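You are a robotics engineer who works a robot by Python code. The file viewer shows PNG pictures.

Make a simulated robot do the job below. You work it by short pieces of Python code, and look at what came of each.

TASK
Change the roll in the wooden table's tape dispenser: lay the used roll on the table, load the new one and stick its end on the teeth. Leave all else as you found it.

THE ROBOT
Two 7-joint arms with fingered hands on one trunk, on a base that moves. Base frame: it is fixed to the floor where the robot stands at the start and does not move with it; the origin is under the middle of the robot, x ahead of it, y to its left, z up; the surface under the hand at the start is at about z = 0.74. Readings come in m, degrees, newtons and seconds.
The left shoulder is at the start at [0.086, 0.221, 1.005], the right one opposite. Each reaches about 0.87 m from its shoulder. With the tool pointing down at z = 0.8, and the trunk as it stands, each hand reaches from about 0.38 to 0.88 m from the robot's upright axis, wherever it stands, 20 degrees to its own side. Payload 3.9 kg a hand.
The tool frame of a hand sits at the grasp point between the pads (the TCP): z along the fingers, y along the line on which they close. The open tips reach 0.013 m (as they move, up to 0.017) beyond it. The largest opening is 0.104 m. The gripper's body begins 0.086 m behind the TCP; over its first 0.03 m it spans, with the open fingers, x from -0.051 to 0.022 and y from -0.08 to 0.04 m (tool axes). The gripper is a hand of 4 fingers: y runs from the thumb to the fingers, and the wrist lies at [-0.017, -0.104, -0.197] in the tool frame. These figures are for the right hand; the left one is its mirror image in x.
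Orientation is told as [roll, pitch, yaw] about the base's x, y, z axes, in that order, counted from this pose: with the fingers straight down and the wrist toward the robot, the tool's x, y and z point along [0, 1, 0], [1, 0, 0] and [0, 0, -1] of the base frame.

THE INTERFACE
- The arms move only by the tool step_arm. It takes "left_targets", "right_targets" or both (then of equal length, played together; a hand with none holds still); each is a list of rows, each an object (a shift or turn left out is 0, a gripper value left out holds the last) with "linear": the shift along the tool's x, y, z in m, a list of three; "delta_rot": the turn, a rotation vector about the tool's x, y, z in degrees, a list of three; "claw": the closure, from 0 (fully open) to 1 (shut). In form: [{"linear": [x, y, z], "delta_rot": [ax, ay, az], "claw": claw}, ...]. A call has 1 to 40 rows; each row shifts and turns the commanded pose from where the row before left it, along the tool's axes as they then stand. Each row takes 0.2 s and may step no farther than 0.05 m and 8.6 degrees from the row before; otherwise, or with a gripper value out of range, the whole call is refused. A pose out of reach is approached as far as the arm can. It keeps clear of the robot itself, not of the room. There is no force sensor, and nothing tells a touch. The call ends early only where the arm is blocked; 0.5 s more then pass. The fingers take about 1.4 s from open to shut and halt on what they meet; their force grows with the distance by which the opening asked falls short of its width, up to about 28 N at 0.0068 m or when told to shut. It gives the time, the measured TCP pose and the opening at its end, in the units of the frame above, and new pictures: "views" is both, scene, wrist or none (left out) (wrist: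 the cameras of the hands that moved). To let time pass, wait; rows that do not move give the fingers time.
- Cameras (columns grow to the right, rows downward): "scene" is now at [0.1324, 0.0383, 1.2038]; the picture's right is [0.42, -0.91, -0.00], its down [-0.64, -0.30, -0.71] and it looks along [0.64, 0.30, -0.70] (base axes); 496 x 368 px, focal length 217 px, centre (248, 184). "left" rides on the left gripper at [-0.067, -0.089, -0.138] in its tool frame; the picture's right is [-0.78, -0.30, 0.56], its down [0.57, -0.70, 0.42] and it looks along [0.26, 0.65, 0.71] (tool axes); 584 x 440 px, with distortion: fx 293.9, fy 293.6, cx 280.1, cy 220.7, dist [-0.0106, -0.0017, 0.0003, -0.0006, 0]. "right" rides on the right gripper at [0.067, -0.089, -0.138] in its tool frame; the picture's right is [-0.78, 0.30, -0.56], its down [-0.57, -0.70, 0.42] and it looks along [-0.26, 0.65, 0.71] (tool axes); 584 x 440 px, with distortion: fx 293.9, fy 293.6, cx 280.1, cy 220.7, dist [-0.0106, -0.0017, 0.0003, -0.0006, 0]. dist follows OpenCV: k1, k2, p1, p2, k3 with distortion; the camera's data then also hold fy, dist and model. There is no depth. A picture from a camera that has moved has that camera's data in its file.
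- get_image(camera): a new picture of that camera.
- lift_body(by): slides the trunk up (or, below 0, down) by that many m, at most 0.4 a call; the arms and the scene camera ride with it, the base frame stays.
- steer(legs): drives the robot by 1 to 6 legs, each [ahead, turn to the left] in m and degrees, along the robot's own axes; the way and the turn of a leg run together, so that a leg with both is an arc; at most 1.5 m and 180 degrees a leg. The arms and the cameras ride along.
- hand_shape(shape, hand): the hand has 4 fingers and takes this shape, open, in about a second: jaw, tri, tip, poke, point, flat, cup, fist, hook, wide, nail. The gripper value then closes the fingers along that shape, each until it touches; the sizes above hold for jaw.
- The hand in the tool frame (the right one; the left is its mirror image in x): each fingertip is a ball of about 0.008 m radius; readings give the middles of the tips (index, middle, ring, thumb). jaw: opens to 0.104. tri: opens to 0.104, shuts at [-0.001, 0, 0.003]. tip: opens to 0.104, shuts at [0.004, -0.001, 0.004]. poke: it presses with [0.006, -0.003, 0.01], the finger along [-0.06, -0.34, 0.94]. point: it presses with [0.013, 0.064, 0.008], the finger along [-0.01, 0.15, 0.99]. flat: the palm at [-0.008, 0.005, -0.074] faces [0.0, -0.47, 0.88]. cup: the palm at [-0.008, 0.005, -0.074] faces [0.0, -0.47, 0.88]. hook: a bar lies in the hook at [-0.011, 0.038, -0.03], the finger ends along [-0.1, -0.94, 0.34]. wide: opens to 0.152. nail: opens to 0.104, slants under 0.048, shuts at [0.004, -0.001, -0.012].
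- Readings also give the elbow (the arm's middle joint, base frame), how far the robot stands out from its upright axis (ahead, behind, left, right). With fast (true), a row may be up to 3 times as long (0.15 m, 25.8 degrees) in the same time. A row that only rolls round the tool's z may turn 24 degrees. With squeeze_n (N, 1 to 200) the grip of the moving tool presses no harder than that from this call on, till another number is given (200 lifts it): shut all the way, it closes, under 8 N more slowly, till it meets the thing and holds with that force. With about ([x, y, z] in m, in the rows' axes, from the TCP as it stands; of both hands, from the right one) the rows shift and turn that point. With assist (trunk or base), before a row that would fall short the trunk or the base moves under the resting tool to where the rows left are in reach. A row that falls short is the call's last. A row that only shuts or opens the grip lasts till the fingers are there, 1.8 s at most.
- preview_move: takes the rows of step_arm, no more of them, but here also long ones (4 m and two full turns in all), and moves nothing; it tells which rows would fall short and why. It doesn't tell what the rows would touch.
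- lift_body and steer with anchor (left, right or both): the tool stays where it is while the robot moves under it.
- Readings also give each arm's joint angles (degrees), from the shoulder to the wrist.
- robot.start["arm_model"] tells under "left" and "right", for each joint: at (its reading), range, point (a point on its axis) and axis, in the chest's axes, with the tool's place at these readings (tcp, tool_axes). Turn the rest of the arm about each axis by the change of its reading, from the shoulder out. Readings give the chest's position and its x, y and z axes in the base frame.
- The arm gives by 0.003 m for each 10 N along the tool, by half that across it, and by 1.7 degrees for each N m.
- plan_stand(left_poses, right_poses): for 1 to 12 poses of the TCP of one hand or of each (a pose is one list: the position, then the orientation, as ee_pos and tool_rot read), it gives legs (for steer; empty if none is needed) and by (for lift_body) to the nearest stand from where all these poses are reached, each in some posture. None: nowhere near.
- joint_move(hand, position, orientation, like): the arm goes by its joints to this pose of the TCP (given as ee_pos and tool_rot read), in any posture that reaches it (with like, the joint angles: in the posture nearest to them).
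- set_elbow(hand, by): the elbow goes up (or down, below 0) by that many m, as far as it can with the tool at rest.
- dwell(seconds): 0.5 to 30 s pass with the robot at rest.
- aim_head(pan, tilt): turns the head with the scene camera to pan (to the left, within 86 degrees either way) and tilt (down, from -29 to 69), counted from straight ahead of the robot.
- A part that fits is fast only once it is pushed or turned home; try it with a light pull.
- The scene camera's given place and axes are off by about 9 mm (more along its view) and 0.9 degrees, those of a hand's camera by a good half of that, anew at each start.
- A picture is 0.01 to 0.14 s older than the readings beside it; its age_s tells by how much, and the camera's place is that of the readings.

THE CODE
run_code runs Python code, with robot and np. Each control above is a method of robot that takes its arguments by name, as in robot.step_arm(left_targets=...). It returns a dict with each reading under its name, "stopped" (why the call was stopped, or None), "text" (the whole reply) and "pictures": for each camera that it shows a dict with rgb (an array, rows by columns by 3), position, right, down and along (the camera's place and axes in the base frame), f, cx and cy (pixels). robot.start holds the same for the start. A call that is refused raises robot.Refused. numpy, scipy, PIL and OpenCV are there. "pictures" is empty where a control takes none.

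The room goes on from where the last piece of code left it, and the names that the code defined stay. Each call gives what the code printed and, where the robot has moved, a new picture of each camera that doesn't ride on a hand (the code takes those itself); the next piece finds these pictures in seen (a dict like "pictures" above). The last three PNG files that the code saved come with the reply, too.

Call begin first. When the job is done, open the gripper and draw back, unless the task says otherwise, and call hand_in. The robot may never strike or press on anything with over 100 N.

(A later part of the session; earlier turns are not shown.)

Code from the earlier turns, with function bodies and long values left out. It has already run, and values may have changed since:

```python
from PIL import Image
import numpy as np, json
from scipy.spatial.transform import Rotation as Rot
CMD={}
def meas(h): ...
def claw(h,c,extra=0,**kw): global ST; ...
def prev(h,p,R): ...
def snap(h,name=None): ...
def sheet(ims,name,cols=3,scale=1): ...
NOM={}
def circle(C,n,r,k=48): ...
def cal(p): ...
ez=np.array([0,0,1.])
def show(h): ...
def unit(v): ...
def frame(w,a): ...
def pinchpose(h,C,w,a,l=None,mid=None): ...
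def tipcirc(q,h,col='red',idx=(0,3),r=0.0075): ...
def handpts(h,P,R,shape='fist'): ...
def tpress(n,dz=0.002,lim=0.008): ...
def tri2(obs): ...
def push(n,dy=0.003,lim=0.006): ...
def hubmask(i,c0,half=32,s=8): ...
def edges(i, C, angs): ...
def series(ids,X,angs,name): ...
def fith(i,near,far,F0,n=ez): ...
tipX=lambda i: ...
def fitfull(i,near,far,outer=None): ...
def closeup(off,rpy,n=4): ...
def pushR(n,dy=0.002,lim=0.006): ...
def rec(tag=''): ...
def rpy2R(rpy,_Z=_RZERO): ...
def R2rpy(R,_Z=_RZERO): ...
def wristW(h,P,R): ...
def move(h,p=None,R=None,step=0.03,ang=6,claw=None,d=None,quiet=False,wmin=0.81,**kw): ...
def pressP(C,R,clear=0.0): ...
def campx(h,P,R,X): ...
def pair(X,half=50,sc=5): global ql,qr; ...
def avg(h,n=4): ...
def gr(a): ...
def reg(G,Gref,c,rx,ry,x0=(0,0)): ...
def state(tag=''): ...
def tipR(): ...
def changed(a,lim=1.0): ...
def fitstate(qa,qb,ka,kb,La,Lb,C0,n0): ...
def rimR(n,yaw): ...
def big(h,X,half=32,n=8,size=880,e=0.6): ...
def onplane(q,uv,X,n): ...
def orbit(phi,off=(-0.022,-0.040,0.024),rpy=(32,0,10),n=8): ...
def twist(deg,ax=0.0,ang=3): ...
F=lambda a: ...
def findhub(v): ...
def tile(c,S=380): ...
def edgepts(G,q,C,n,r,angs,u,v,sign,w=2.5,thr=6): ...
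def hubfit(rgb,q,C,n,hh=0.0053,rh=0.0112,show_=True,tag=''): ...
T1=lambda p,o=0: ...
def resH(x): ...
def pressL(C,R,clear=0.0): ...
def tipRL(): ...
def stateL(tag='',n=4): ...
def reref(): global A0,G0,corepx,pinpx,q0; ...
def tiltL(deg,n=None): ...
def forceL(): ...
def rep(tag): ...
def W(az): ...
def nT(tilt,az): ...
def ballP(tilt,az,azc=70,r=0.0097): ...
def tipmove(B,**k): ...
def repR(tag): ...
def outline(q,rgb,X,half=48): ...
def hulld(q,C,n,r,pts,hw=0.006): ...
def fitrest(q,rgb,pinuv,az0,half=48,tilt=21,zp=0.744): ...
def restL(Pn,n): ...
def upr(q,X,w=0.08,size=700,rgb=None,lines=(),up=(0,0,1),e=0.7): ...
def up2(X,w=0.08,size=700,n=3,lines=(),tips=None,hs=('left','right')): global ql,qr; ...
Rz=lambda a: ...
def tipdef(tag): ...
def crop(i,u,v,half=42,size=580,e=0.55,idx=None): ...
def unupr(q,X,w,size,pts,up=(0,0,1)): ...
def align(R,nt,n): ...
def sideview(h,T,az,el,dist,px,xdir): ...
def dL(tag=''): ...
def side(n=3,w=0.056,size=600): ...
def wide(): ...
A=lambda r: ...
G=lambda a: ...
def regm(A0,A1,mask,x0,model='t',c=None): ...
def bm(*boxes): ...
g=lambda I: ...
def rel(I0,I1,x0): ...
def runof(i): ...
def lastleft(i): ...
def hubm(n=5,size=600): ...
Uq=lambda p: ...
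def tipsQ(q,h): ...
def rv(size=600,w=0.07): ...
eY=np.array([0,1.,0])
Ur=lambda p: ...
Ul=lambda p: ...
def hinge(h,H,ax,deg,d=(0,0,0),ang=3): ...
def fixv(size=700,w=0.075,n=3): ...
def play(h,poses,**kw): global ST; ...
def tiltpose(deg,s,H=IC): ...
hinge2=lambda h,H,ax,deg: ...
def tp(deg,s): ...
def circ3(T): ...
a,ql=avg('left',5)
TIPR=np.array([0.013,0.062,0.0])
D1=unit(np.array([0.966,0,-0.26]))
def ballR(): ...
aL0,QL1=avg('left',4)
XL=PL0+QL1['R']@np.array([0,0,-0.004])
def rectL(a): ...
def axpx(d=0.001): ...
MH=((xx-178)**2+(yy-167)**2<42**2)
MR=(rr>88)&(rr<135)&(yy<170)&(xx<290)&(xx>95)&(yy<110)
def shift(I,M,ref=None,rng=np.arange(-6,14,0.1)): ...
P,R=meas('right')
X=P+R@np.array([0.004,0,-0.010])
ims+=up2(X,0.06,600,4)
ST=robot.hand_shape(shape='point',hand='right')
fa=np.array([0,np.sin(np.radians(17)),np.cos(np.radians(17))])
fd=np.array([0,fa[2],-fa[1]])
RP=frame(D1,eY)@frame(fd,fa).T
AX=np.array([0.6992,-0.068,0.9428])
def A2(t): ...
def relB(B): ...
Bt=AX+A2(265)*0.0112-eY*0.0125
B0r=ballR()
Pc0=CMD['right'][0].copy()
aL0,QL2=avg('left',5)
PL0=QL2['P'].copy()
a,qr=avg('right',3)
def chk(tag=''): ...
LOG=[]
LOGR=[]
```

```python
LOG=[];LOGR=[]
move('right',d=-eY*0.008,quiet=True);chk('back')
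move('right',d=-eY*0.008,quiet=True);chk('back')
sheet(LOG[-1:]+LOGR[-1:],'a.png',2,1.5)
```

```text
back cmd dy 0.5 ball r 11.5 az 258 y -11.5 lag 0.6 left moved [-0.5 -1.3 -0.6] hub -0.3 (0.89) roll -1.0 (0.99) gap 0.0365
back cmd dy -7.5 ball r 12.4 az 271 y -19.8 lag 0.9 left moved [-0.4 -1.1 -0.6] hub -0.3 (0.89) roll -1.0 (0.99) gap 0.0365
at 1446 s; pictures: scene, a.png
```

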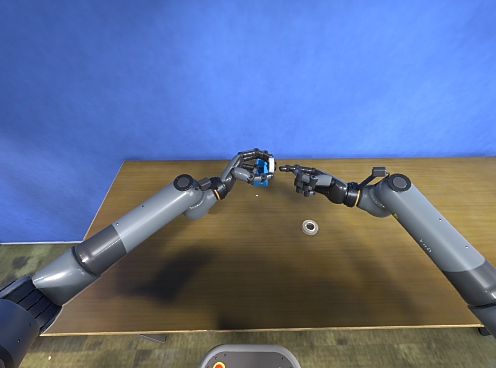

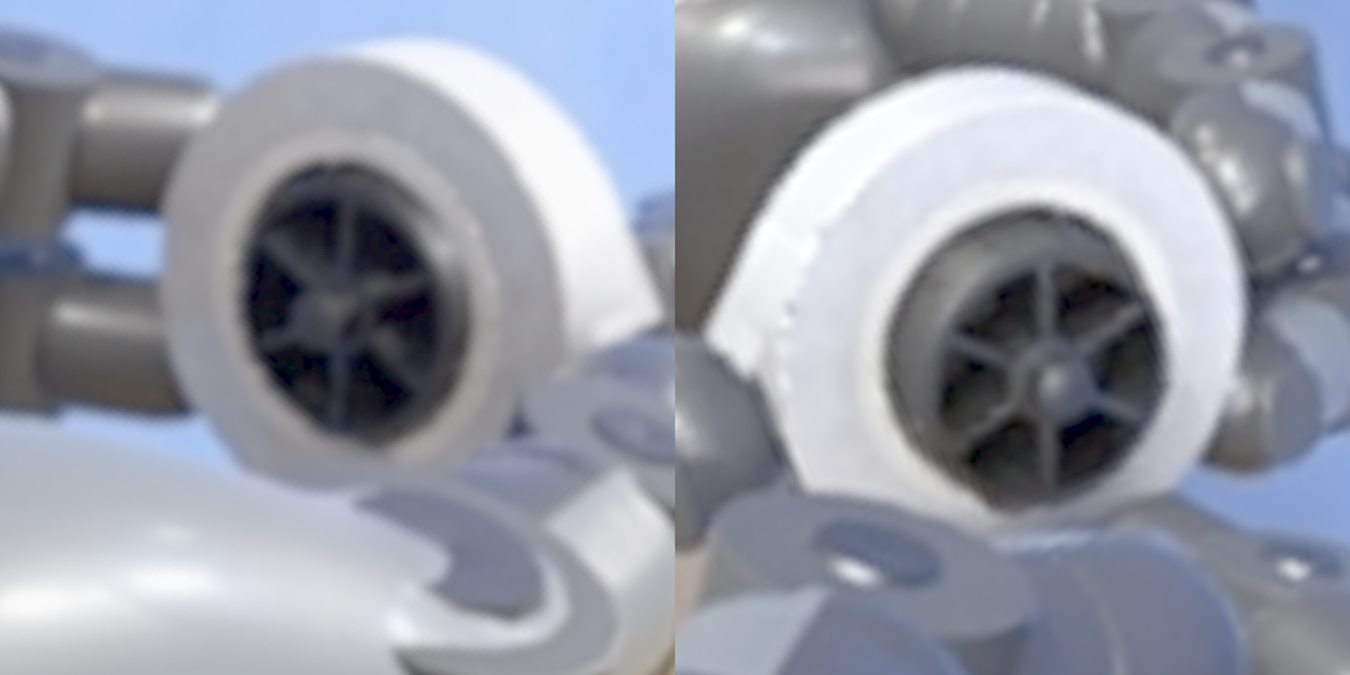

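```python
move('right',d=[-0.01,-0.05,0],quiet=True)
ST=robot.hand_shape(shape='tip',hand='right')
for c in (0.6,0.78,0.8): claw('right',c,squeeze_n=10)
claw('right',0.6)
wS=A2(77);aS=unit(np.cos(np.radians(22))*A2(347)+np.sin(np.radians(22))*eY)
lS=np.array([0.0085,0.038,0.0]);midS=np.array([0.0045,-0.001,0.0035])
PS,RS=pinchpose('right',AX,wS,aS,lS,midS)
print(PS,R2rpy(RS),wristW('right',PS,RS),'cam',PS+RS@NOM['right'][0])
pts=handpts('right',PS,RS,'jaw');print(np.round(pts,3))
print(prev('right',PS-eY*0.04,RS)['text'][:400])
```

```text
right gap 0.0426 tips [[0.0084, 0.0272, 0.0047], [-0.0102, -0.0038, -0.0464], [-0.0299, -0.0064, -0.054], [-0.0002, -0.0298, 0.003]] None
right gap 0.0236 tips [[0.0081, 0.0136, 0.0031], [-0.0106, -0.0042, -0.0467], [-0.0302, -0.0067, -0.0552], [-0.0005, -0.0174, 0.0017]] None
right gap 0.02 tips [[0.0085, 0.0117, 0.0029], [-0.0113, -0.0034, -0.0479], [-0.0302, -0.0067, -0.0552], [0.0011, -0.0143, 0.0015]] None
right gap 0.0373 tips [[0.0095, 0.0269, 0.0043], [-0.0114, -0.0034, -0.0461], [-0.0298, -0.0064, -0.0543], [0.0, -0.0292, 0.0029]] None
[ 0.6977 -0.0736  0.9431] [ 54.7326 -68.8243 -34.0762] [ 0.4938 -0.1417  0.8822] cam [ 0.5258 -0.0466  0.9087]
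[[ 0.576 -0.154  0.891]
 [ 0.705 -0.101  0.861]
 [ 0.619 -0.183  1.025]
 [ 0.748 -0.13   0.995]
 [ 0.553 -0.085  0.913]
 [ 0.682 -0.032  0.883]
 [ 0.596 -0.114  1.047]
 [ 0.725 -0.061  1.018]]
every row is in reach
right fingertips at the last pose, as now bent (base frame): [[0.708, -0.109, 0.969], [0.66, -0.14, 0.946], [0.657, -0.16, 0.938], [0.693, -0.107, 0.915]]
every row is in reach
right fingertips at the last pose, as now bent (base frame): [[0.708, -0.109, 0.969], [0.66, -0.14, 0.946], [0.657, -0.16, 0.938], [0.693, -0.107, 0.915]]
at 1456 s; pictures: scene
```

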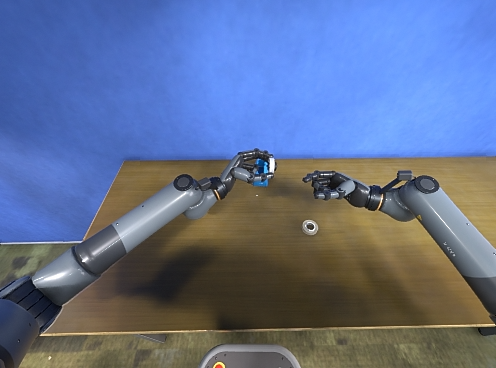

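```python
move('right',PS-eY*0.07,RS,step=0.02,ang=7)
move('right',PS-eY*0.03,RS,step=0.02)
def hubL(E,n): return [(circle(E,n,0.0114),'orange'),(circle(E-n*0.0075,n,0.0223),'red'),(circle(E-n*0.0195,n,0.0223),'red')]
ims=up2(AX,0.10,700,4,lines=hubL(AX,-eY),tips=('right',(0,3)))
sheet(ims,'a.png',2)
Image.fromarray(np.hstack([ql['rgb'],qr['rgb']])).save('b.png')
```

```text
right pos [ 0.6967 -0.143   0.9429] rpy [ 54.2 -69.1 -33.7] gap 0.0373 err mm [-1.   0.6 -0.2] deg 0.36 q [-15.3, 5.2, -18.4, 115.7, 14.4, 13.7, 3.7] elbow [0.1475, -0.2384, 0.8658] chest z 1.1521 
right pos [ 0.6971 -0.104   0.9434] rpy [ 54.5 -69.  -33.9] gap 0.0373 err mm [-0.6 -0.4  0.3] deg 0.2 q [-15.6, -0.4, -21.8, 114.7, 12.1, 13.1, -0.2] elbow [0.15, -0.2089, 0.8656] chest z 1.1521
at 1461 s; pictures: scene, a.png, b.png
```

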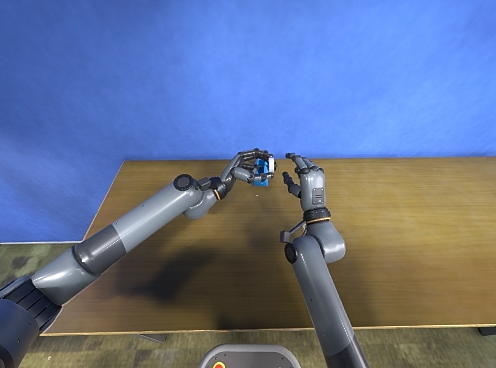

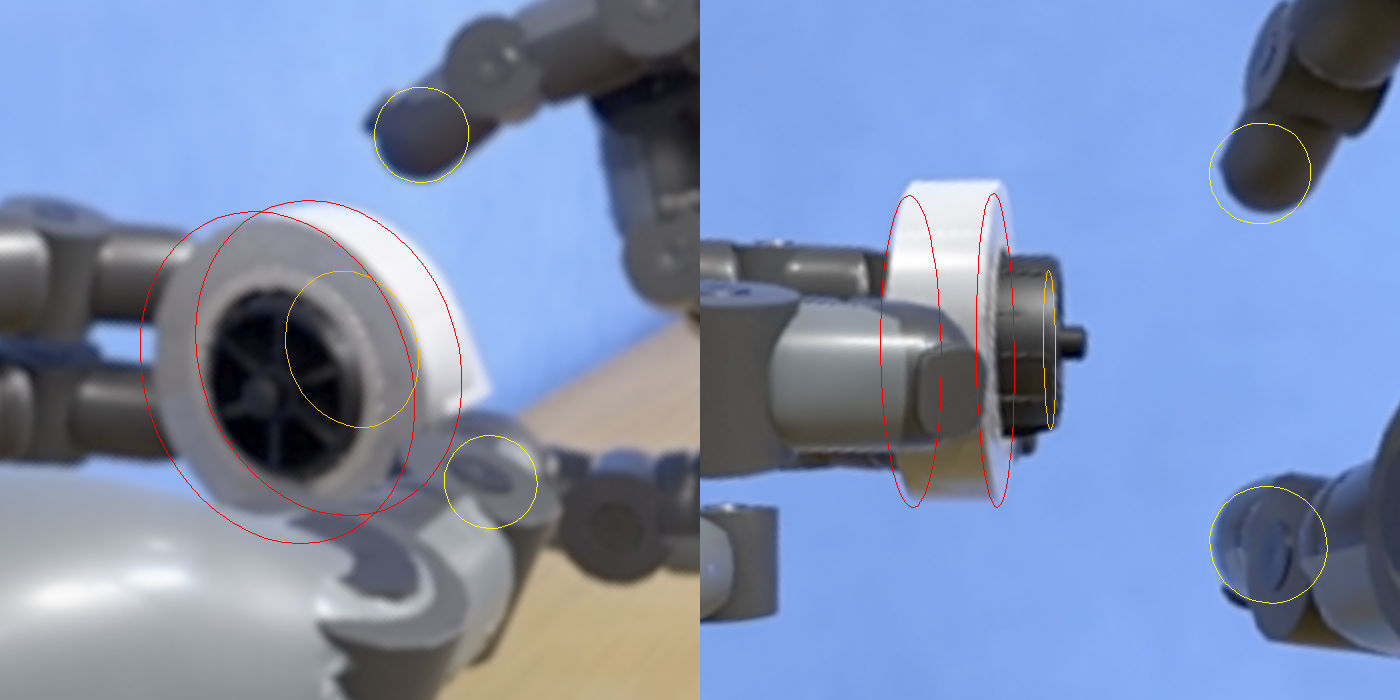

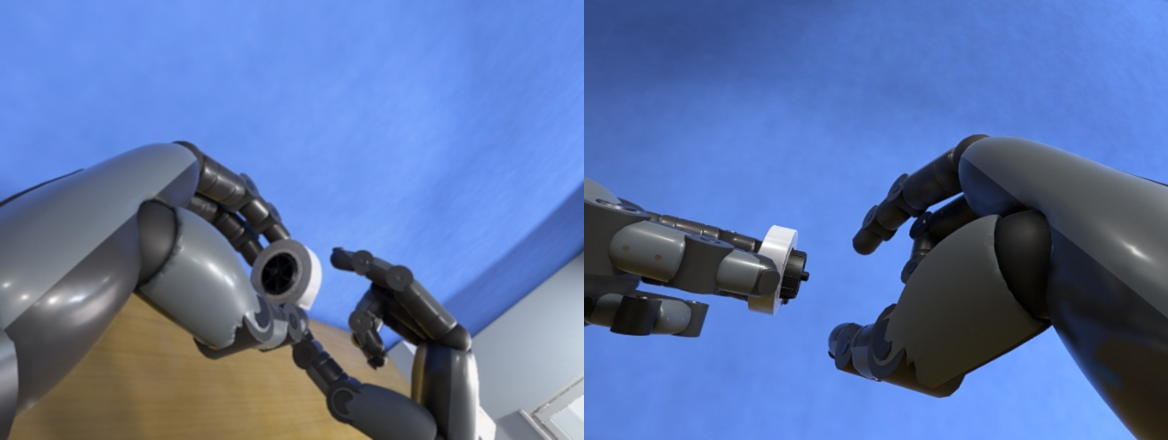

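```python
HEs=np.array([0.6985,-0.0694,0.9435])
claw('right',0.68,extra=3)
def tipsrel(C):
    q=cal(snap('right'));T=tipsQ(q,'right')[[0,3]]-C
    return np.round(np.c_[T@A2(77),T@A2(347),T[:,1]]*1000,1)
print(tipsrel(HEs))
PS,RS=pinchpose('right',HEs,wS,aS,lS,np.array([0.0045,-0.0015,0.003]))
move('right',PS-eY*0.012,RS,step=0.01)
move('right',PS-eY*0.003,RS,step=0.005)
print(tipsrel(HEs))
ims=up2(HEs+eY*0.005,0.07,700,4,tips=('right',(0,3)))
sheet(ims,'a.png',2)
```

```text
right gap 0.0332 tips [[0.0087, 0.0239, 0.005], [-0.0114, -0.0034, -0.0461], [-0.0298, -0.0064, -0.0543], [0.0001, -0.026, 0.0032]] None
[[ 24.4   2.2 -29.6]
 [-26.2  -0.4 -28.1]]
right pos [ 0.6987 -0.0861  0.9444] rpy [ 54.5 -69.1 -33.9] gap 0.0332 err mm [1.1 0.8 0.2] deg 0.29 q [-15.5, -2.9, -23.3, 113.9, 11.1, 12.9, -2.0] elbow [0.1494, -0.1971, 0.8664] chest z 1.1521 
right pos [ 0.6984 -0.0761  0.9438] rpy [ 54.3 -69.  -33.7] gap 0.0332 err mm [ 0.8  1.8 -0.4] deg 0.24 q [-15.3, -3.5, -24.3, 113.9, 14.0, 12.8, -5.8] elbow [0.1477, -0.192, 0.8704] chest z 1.1522 
[[ 25.3   3.2  -2.3]
 [-25.3   0.6  -0.7]]
at 1464 s; pictures: scene, a.png
```

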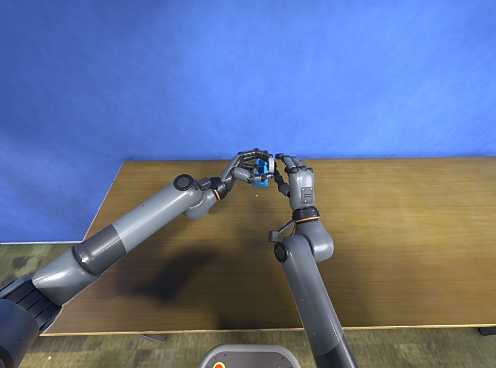

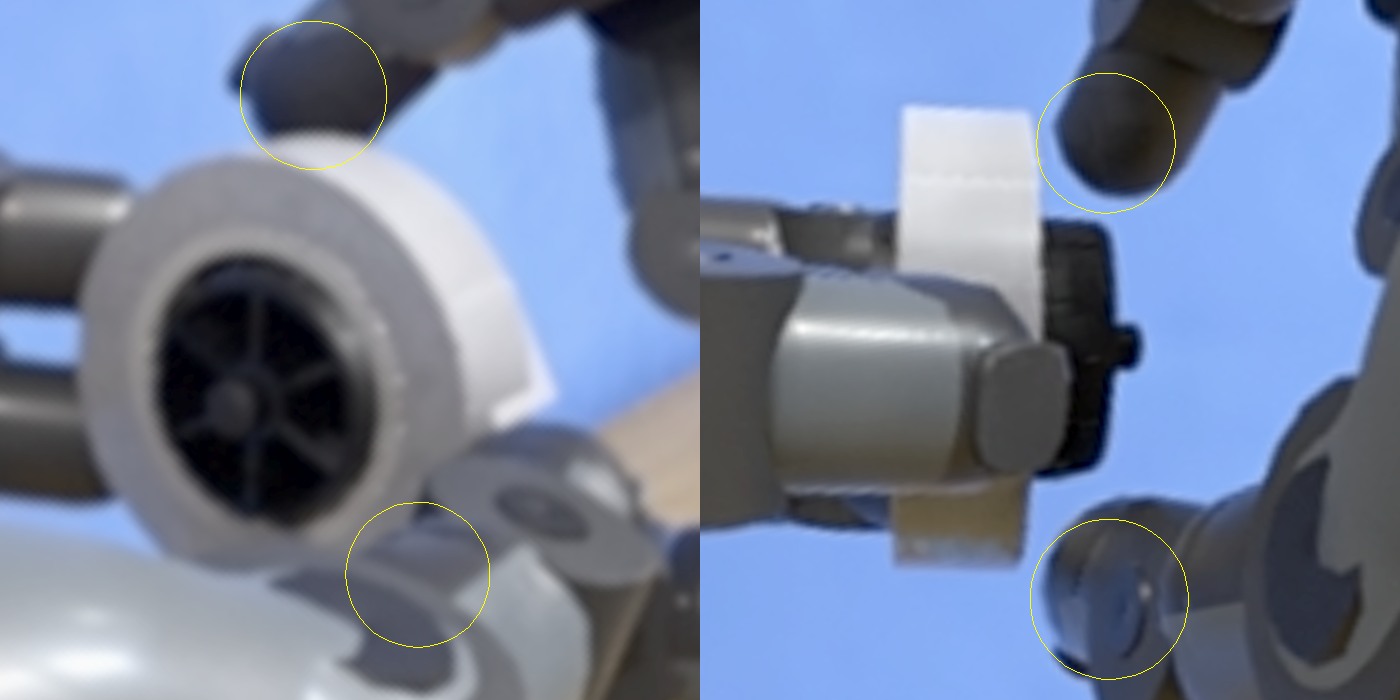

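```python
move('right',d=-A2(347)*0.0015,quiet=True)
claw('right',0.72,extra=3)
move('right',d=eY*0.0022)
print(tipsrel(HEs))
ims=up2(HEs+eY*0.005,0.07,700,4,tips=('right',(0,3)))
sheet(ims,'a.png',2);show('left')
```

```text
right gap 0.0311 tips [[0.0088, 0.0209, 0.0046], [-0.0109, -0.0044, -0.0457], [-0.0298, -0.0064, -0.0543], [-0.0007, -0.0227, 0.0031]] None
right pos [ 0.6971 -0.0753  0.945 ] rpy [ 54.4 -69.  -33.8] gap 0.0311 err mm [0.9 0.4 0.5] deg 0.22 q [-15.4, -2.7, -24.7, 115.1, 18.3, 12.2, -9.7] elbow [0.1512, -0.1953, 0.8655] chest z 1.1519 
[[ 23.5   0.7  -0.7]
 [-21.1  -0.7  -1.1]]
left pos [ 0.6987 -0.0487  0.9404] rpy [-89.6  -9.7  -0.2] gap 0.0368 err mm [ 3.7 -0.8 -3.3] deg 0.51 q [24.3, 40.1, -39.1, 105.7, 130.8, -6.2, -1.5] elbow [0.3425, 0.3851, 0.9524] chest z 1.1519
at 1466 s; pictures: scene, a.png
```

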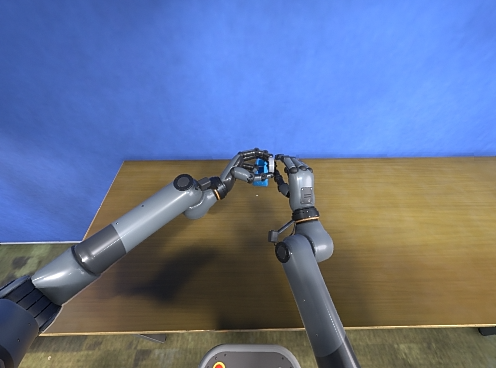

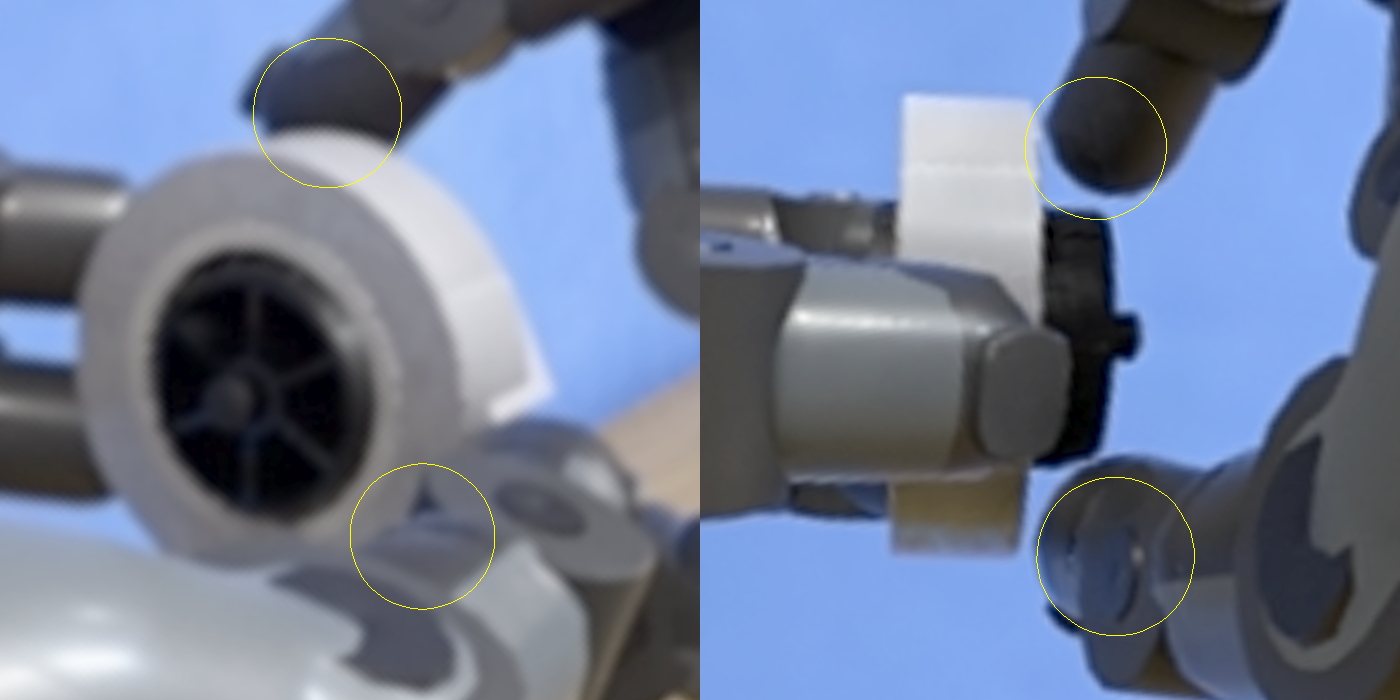

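```python
PLb=cal(snap('left'))['P']
move('right',d=eY*0.002-A2(77)*0.0007)
print(tipsrel(HEs))
ims=up2(HEs+eY*0.005,0.07,700,4)
print('left moved',(ql['P']-PLb)*1000)
sheet(ims,'a.png',2)
```

```text
right pos [ 0.6977 -0.0744  0.9429] rpy [ 54.4 -69.1 -33.8] gap 0.0311 err mm [ 1.7 -0.7 -1. ] deg 0.3 q [-15.2, -2.0, -25.1, 115.4, 22.0, 12.3, -13.0] elbow [0.1499, -0.1988, 0.8656] chest z 1.1523 
[[ 21.8   1.3   1.1]
 [-22.8  -0.1   0.6]]
left moved [ 0.0087 -0.1366 -0.0191]
at 1466 s; pictures: scene, a.png
```

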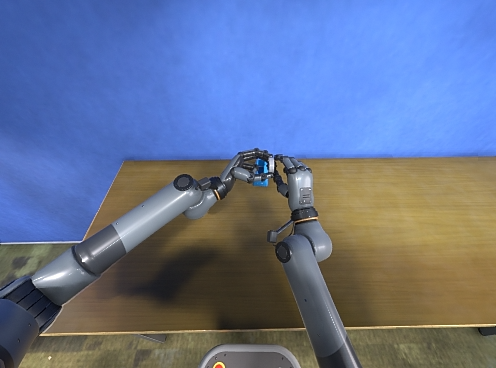

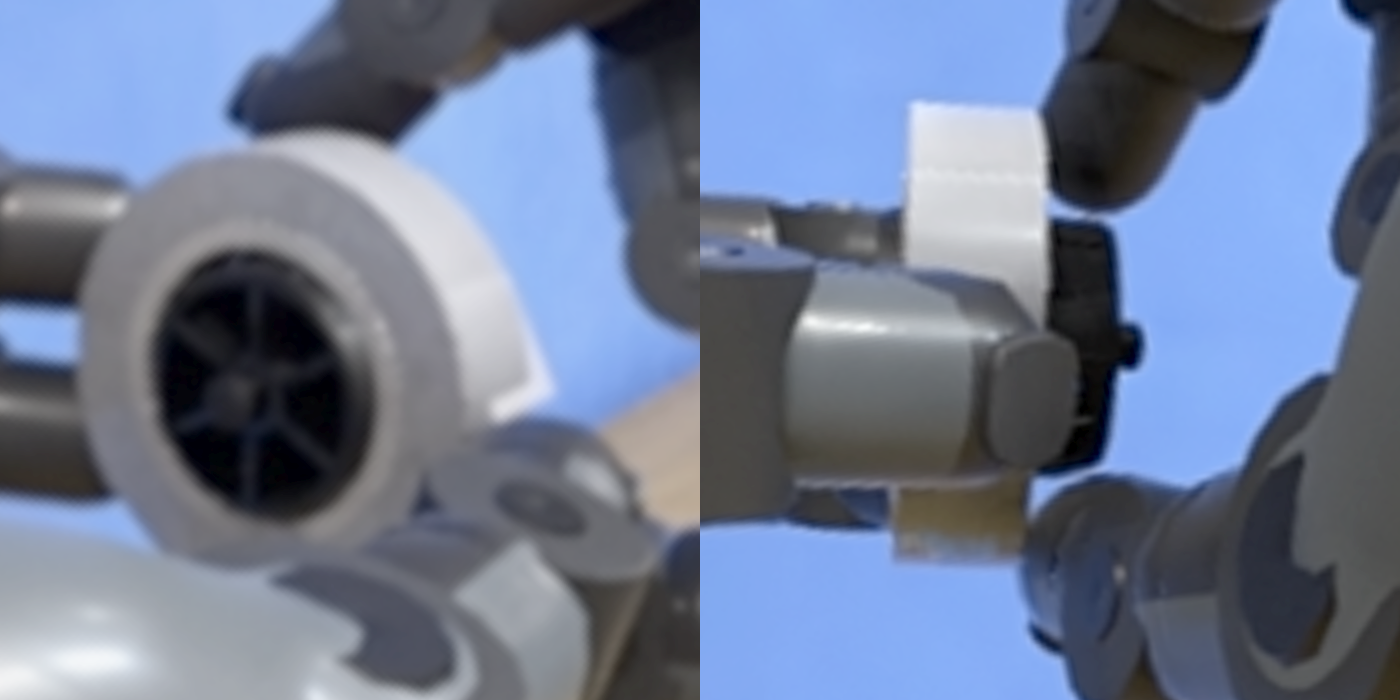

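```python
aL0,QL2=avg('left',6);REF=rectL(aL0);PL0=QL2['P'].copy()
move('right',d=eY*0.0005,quiet=True)
claw('right',1.0,squeeze_n=12)
print(tipsrel(HEs))
aL1,q=avg('left',6);ar,qr=avg('right',4)
print('left moved',(q['P']-PL0)*1000,'hub',shift(rectL(aL1),MH),'roll',shift(rectL(aL1),MR))
sheet([upr(QL1,XL,0.05,600,aL0,e=0.45),upr(QL1,XL,0.05,600,aL1,e=0.45),upr(qr,HEs+eY*0.005,0.06,600,ar,e=0.55)],'a.png',3)
```

```text
right gap 0.025 tips [[0.0073, 0.0161, 0.0025], [-0.0108, -0.0031, -0.0525], [-0.0307, -0.0072, -0.0602], [0.0009, -0.0194, 0.0038]] None
[[ 16.5  -1.1   0.4]
 [-19.6  -0.5   2.2]]
left moved [1.3426 1.0155 0.5093] hub (0.2, np.float64(0.96)) roll (0.4, np.float64(0.94))
at 1468 s; pictures: scene, a.png
```

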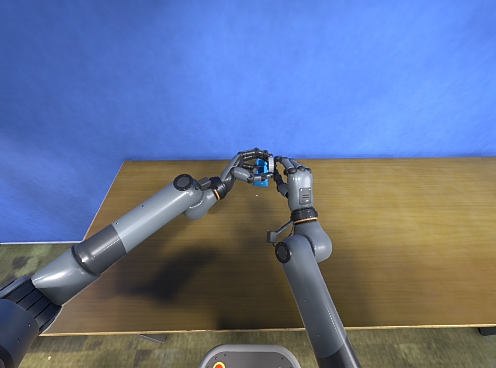

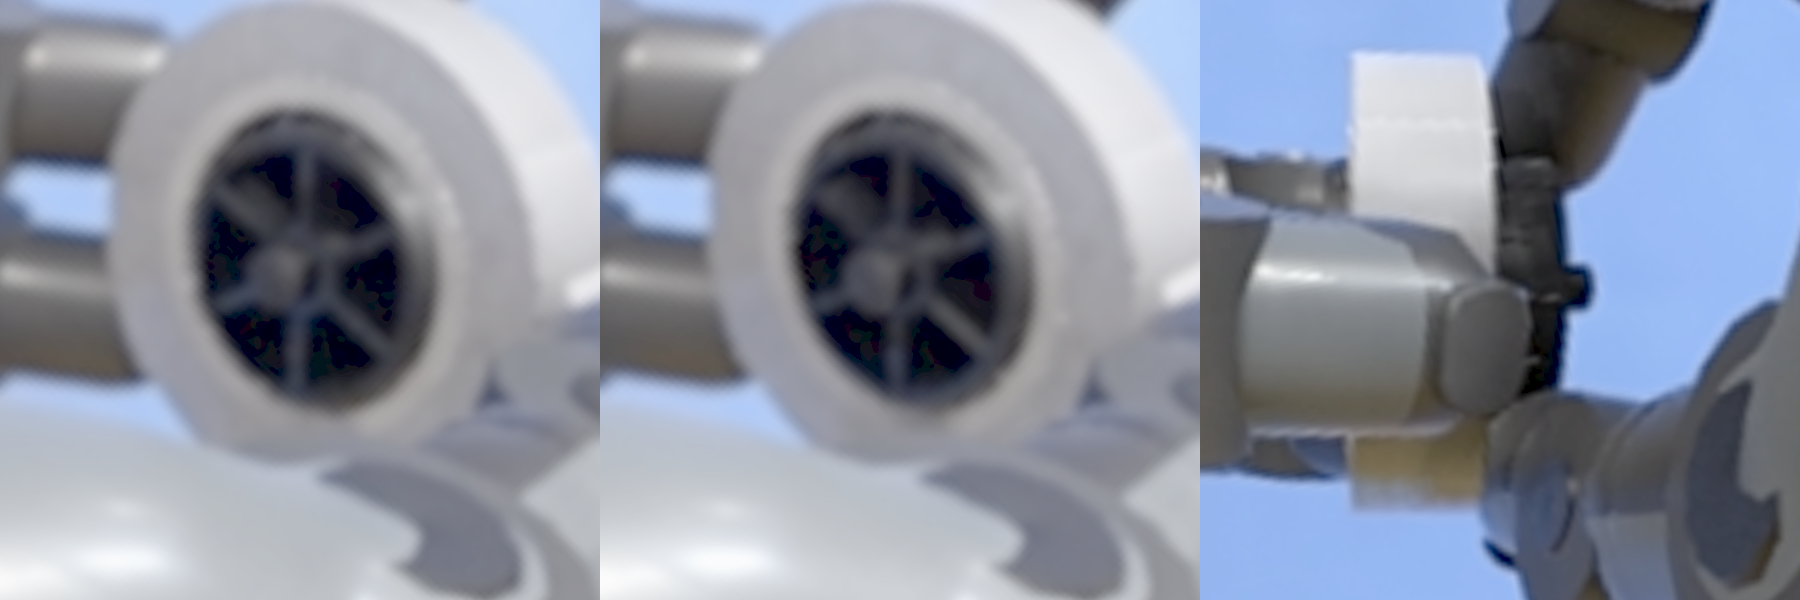

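```python
HX=HEs+np.array([0.0008,0,0])
P,R=CMD['right'];PSg,RSg=P.copy(),R.copy()
def twp(deg,s=0.0):
    Q=Rot.from_rotvec(eY*np.radians(deg)).as_matrix();return HX+Q@(PSg-HX)-eY*s,Q@RSg
play('right',[twp(0),twp(6),twp(12)],squeeze_n=20)
print(ST['right_finger_gap'],ST['left_finger_gap'],tipsrel(HEs));show('right')
aL2,q=avg('left',6);ar,qr=avg('right',4)
print('left moved',(q['P']-PL0)*1000,np.round(R2rpy(q['R']),1),'hub',shift(rectL(aL2),MH),'roll',shift(rectL(aL2),MR))
sheet([upr(QL1,XL,0.065,600,aL1,e=0.45),upr(QL1,XL,0.065,600,aL2,e=0.45),upr(qr,HEs+eY*0.005,0.06,600,ar,e=0.55)],'a.png',3)
```

```text
0.0051 0.0366 [[13.8  3.   1.9]
 [-5.2 -0.1 -4.5]]
right pos [ 0.6979 -0.074   0.943 ] rpy [ 41.9 -58.4 -22.6] gap 0.0051 err mm [ 1.8 -0.8 -1.5] deg 0.21 q [-3.0, 30.0, -24.9, 128.2, 129.8, 28.0, -89.1] elbow [0.2111, -0.3578, 0.893] chest z 1.1515 
left moved [ 1.7438  2.0455 -1.8374] [-89.5  -9.6  -0.1] hub (2.8, np.float64(0.84)) roll (2.2, np.float64(0.94))
at 1470 s; pictures: scene, a.png
```

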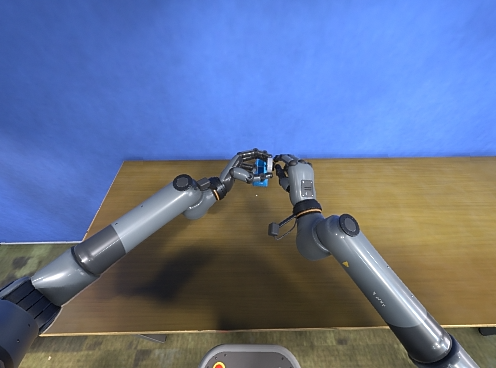

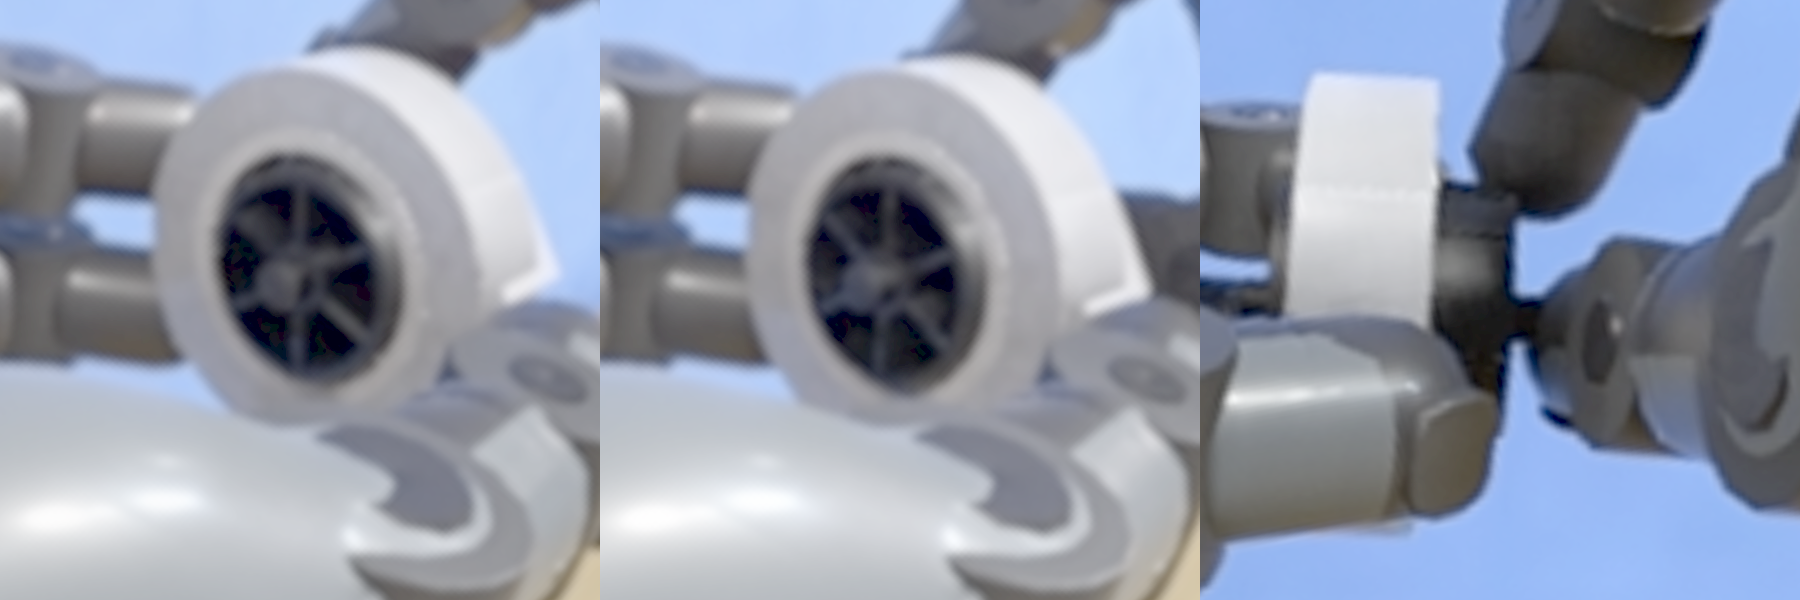

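```python
claw('right',0.68,extra=2)
move('right',d=-eY*0.012,step=0.006)
aL3,q=avg('left',6);ar,qr=avg('right',5)
print('left moved',(q['P']-PL0)*1000,ST['left_fingertips'],'hub',shift(rectL(aL3),MH),'roll',shift(rectL(aL3),MR))
sheet([upr(QL1,XL,0.065,600,aL0,e=0.45),upr(QL1,XL,0.065,600,aL3,e=0.45),upr(qr,HEs+eY*0.005,0.06,600,ar,e=0.5)],'a.png',3)
```

```text
right gap 0.034 tips [[0.0091, 0.0242, 0.0042], [-0.012, -0.0033, -0.0459], [-0.0294, -0.0067, -0.0538], [0.0003, -0.0262, 0.003]] None
right pos [ 0.6967 -0.0847  0.9433] rpy [ 42.1 -58.2 -22.6] gap 0.034 err mm [ 0.6  0.5 -1.2] deg 0.13 q [-3.7, 31.7, -23.6, 128.7, 130.4, 27.3, -87.8] elbow [0.2059, -0.3644, 0.8993] chest z 1.1515 
left moved [ 0.0167 -0.355   0.5571] [[-0.0093, 0.0271, 0.0042], [0.0103, 0.019, 0.005], [0.0298, -0.0041, -0.0632], [-0.0005, -0.0261, 0.002]] hub (13.9, np.float64(-0.19)) roll (7.9, np.float64(0.27))
at 1472 s; pictures: scene, a.png
```

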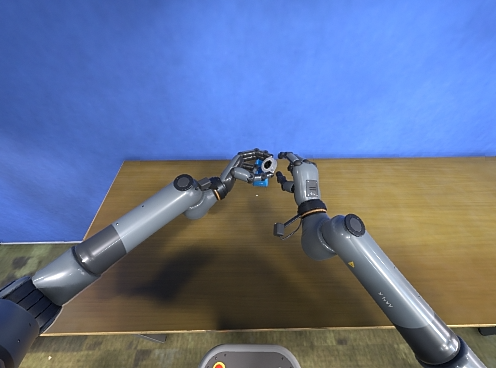

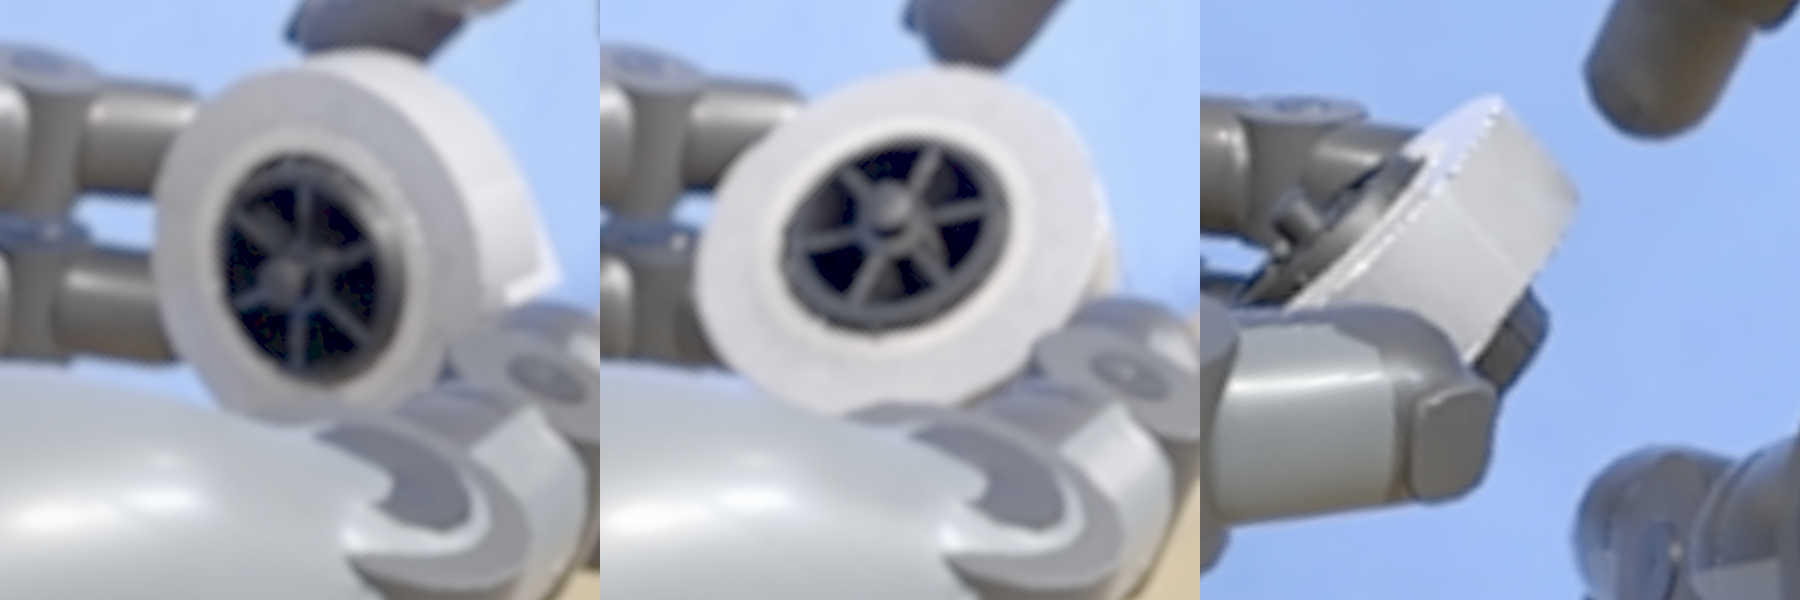

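```python
move('left',[0.68,0.02,0.80],[-50,-10,0],step=0.022,ang=6)
move('left',[0.68,0.02,0.782],step=0.01)
print(ST['left_fingertips'])
aL4,q=avg('left',3)
move('right',d=[0,-0.06,0],quiet=True)
sheet([upr(QL1,XL,0.075,600,aL3,e=0.45),upr(QL1,XL,0.075,600,aL4,e=0.45)],'a.png',2)
```

```text
left pos [0.6828 0.0187 0.7971] rpy [-49.7  -9.5  -0.1] gap 0.0334 err mm [ 2.8 -1.3 -2.9] deg 0.58 q [64.5, 59.7, -92.7, 109.0, 157.9, 23.1, -18.9] elbow [0.4319, 0.414, 1.1146] chest z 1.1489 
left pos [0.6827 0.0184 0.7799] rpy [-49.7  -9.5  -0.2] gap 0.0334 err mm [ 2.7 -1.6 -2.1] deg 0.6 q [61.8, 57.9, -91.8, 107.0, 154.8, 22.9, -18.0] elbow [0.4244, 0.4129, 1.1017] chest z 1.149 
[[-0.0093, 0.0271, 0.0042], [0.0106, 0.0197, 0.0026], [0.0298, -0.0041, -0.0632], [0.0012, -0.0255, 0.0021]]
at 1476 s; pictures: scene, a.png
```

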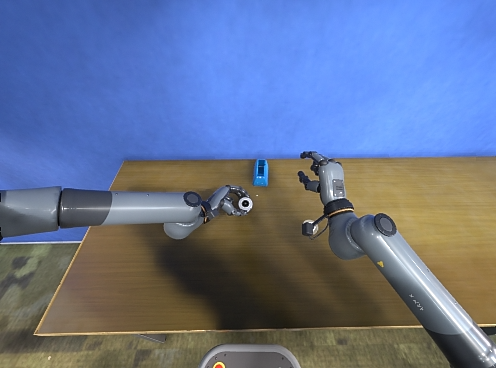

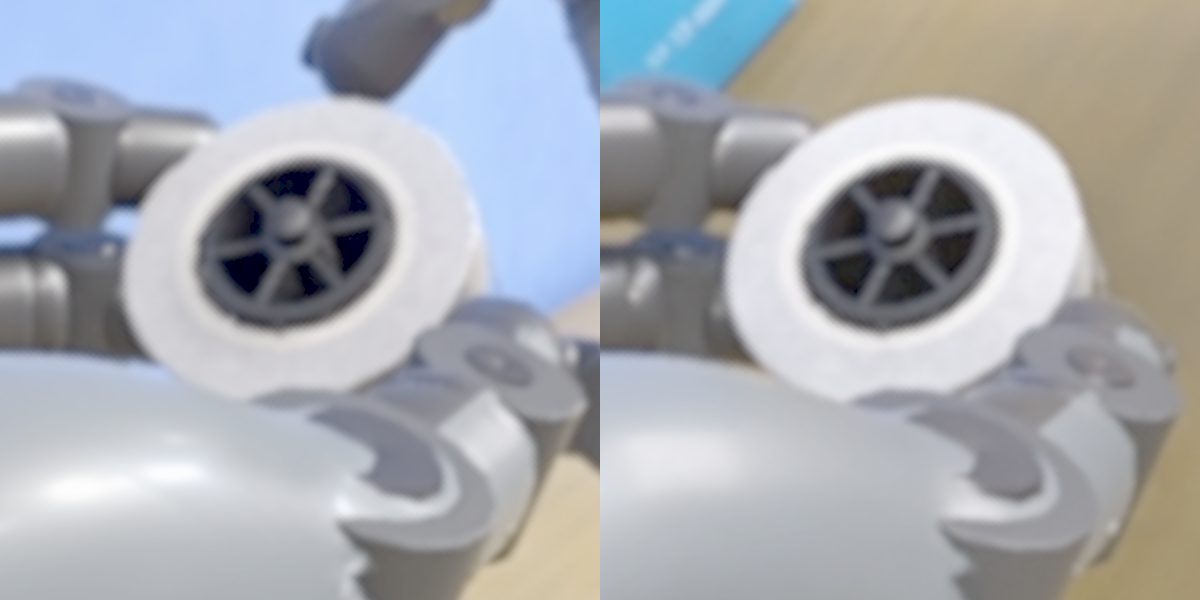

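```python
ST=robot.hand_shape(shape='fist',hand='right')
Tq=np.array([0.683,0.016,0.780])
cands={}
for nm,az,el,dist,px,xd in (('top',-110,80,0.16,(110,200),W(90)),('top2',-110,80,0.16,(110,200),W(130)),('obl',-110,50,0.14,(95,190),unit(W(100)+ez*0.8)),('obl2',200,50,0.14,(95,190),W(110))):
    P,R=sideview('right',Tq,az,el,dist,px,xd);cands[nm]=(P,R)
    print('   ymax',handpts('right',P,R)[:,1].max())
```

```text
-110 80 (110, 200) P [ 0.6902 -0.0775  0.7903] rpy [-2. 24. -1.] wrist [ 0.6759 -0.0876  1.013 ] fist low 0.781 cam z 0.95 fist-T 0.082
   ymax -0.04425277908100244
-110 80 (110, 200) P [ 0.7464 -0.0515  0.798 ] rpy [-6. 19. 37.] wrist [ 0.7154 -0.0683  1.0186] fist low 0.791 cam z 0.949 fist-T 0.082
   ymax 0.031173832571809376
-110 50 (95, 190) P [ 0.7006 -0.067   0.7318] rpy [24. 11.  9.] wrist [ 0.6469 -0.1708  0.9221] fist low 0.713 cam z 0.899 fist-T 0.078
   ymax -0.037529923338656734
200 50 (95, 190) P [ 0.716 -0.075  0.792] rpy [-11. -13.  13.] wrist [ 0.5699 -0.0892  0.9604] fist low 0.785 cam z 0.892 fist-T 0.078
   ymax -0.020549345225527663
at 1478 s; pictures: scene
```

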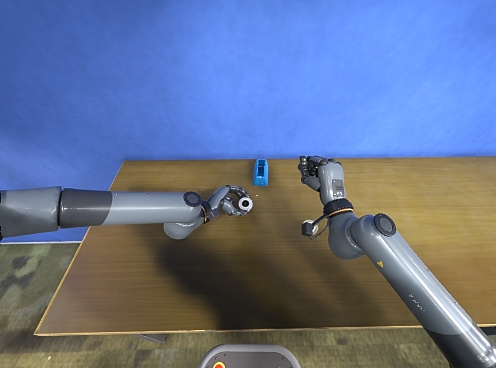

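```python
ST=robot.joint_move(hand='right',position=[0.67,-0.14,0.88],orientation=[-2,24,-1],like=[55,60,-85,115,40,-50,45]);print(ST['stopped'])
CMD['right']=(np.array([0.67,-0.14,0.88]),rpy2R([-2,24,-1]));show('right')
VW=[]
for nm in ('top','obl2'):
    P,R=cands[nm];move('right',P+[0,-0.01,0.02],R,step=0.025,ang=7,quiet=True);move('right',P,R,step=0.015)
    a,q=avg('right',6);VW.append((a,q))
sheet([upr(q,Tq,0.06,850,a,e=0.45,up=(1,0,0) if i==0 else (0,0,1)) for i,(a,q) in enumerate(VW)],'a.png',2)
```

```text
None
right pos [ 0.67   -0.1405  0.8792] rpy [-1.9 23.8 -1.1] gap 0.0 err mm [ 0.  -0.5 -0.8] deg 0.26 q [66.0, 61.5, -71.2, 113.1, 69.3, -78.7, 67.0] elbow [0.43, -0.4189, 1.1385] chest z 1.1514 
right pos [ 0.6891 -0.0777  0.7918] rpy [-2.1 24.1 -1. ] gap 0.0 err mm [-1.1 -0.2  1.5] deg 0.15 q [63.2, 44.7, -77.3, 98.2, 60.2, -74.0, 69.8] elbow [0.461, -0.3601, 1.0856] chest z 1.1517 
right pos [ 0.7156 -0.073   0.7905] rpy [-11.1 -13.   13.3] gap 0.0 err mm [-0.4  2.  -1.5] deg 0.36 q [55.6, 50.0, -87.9, 108.4, 4.9, -63.5, 85.3] elbow [0.43, -0.3885, 1.0589] chest z 1.1502
at 1486 s; pictures: scene, a.png
```

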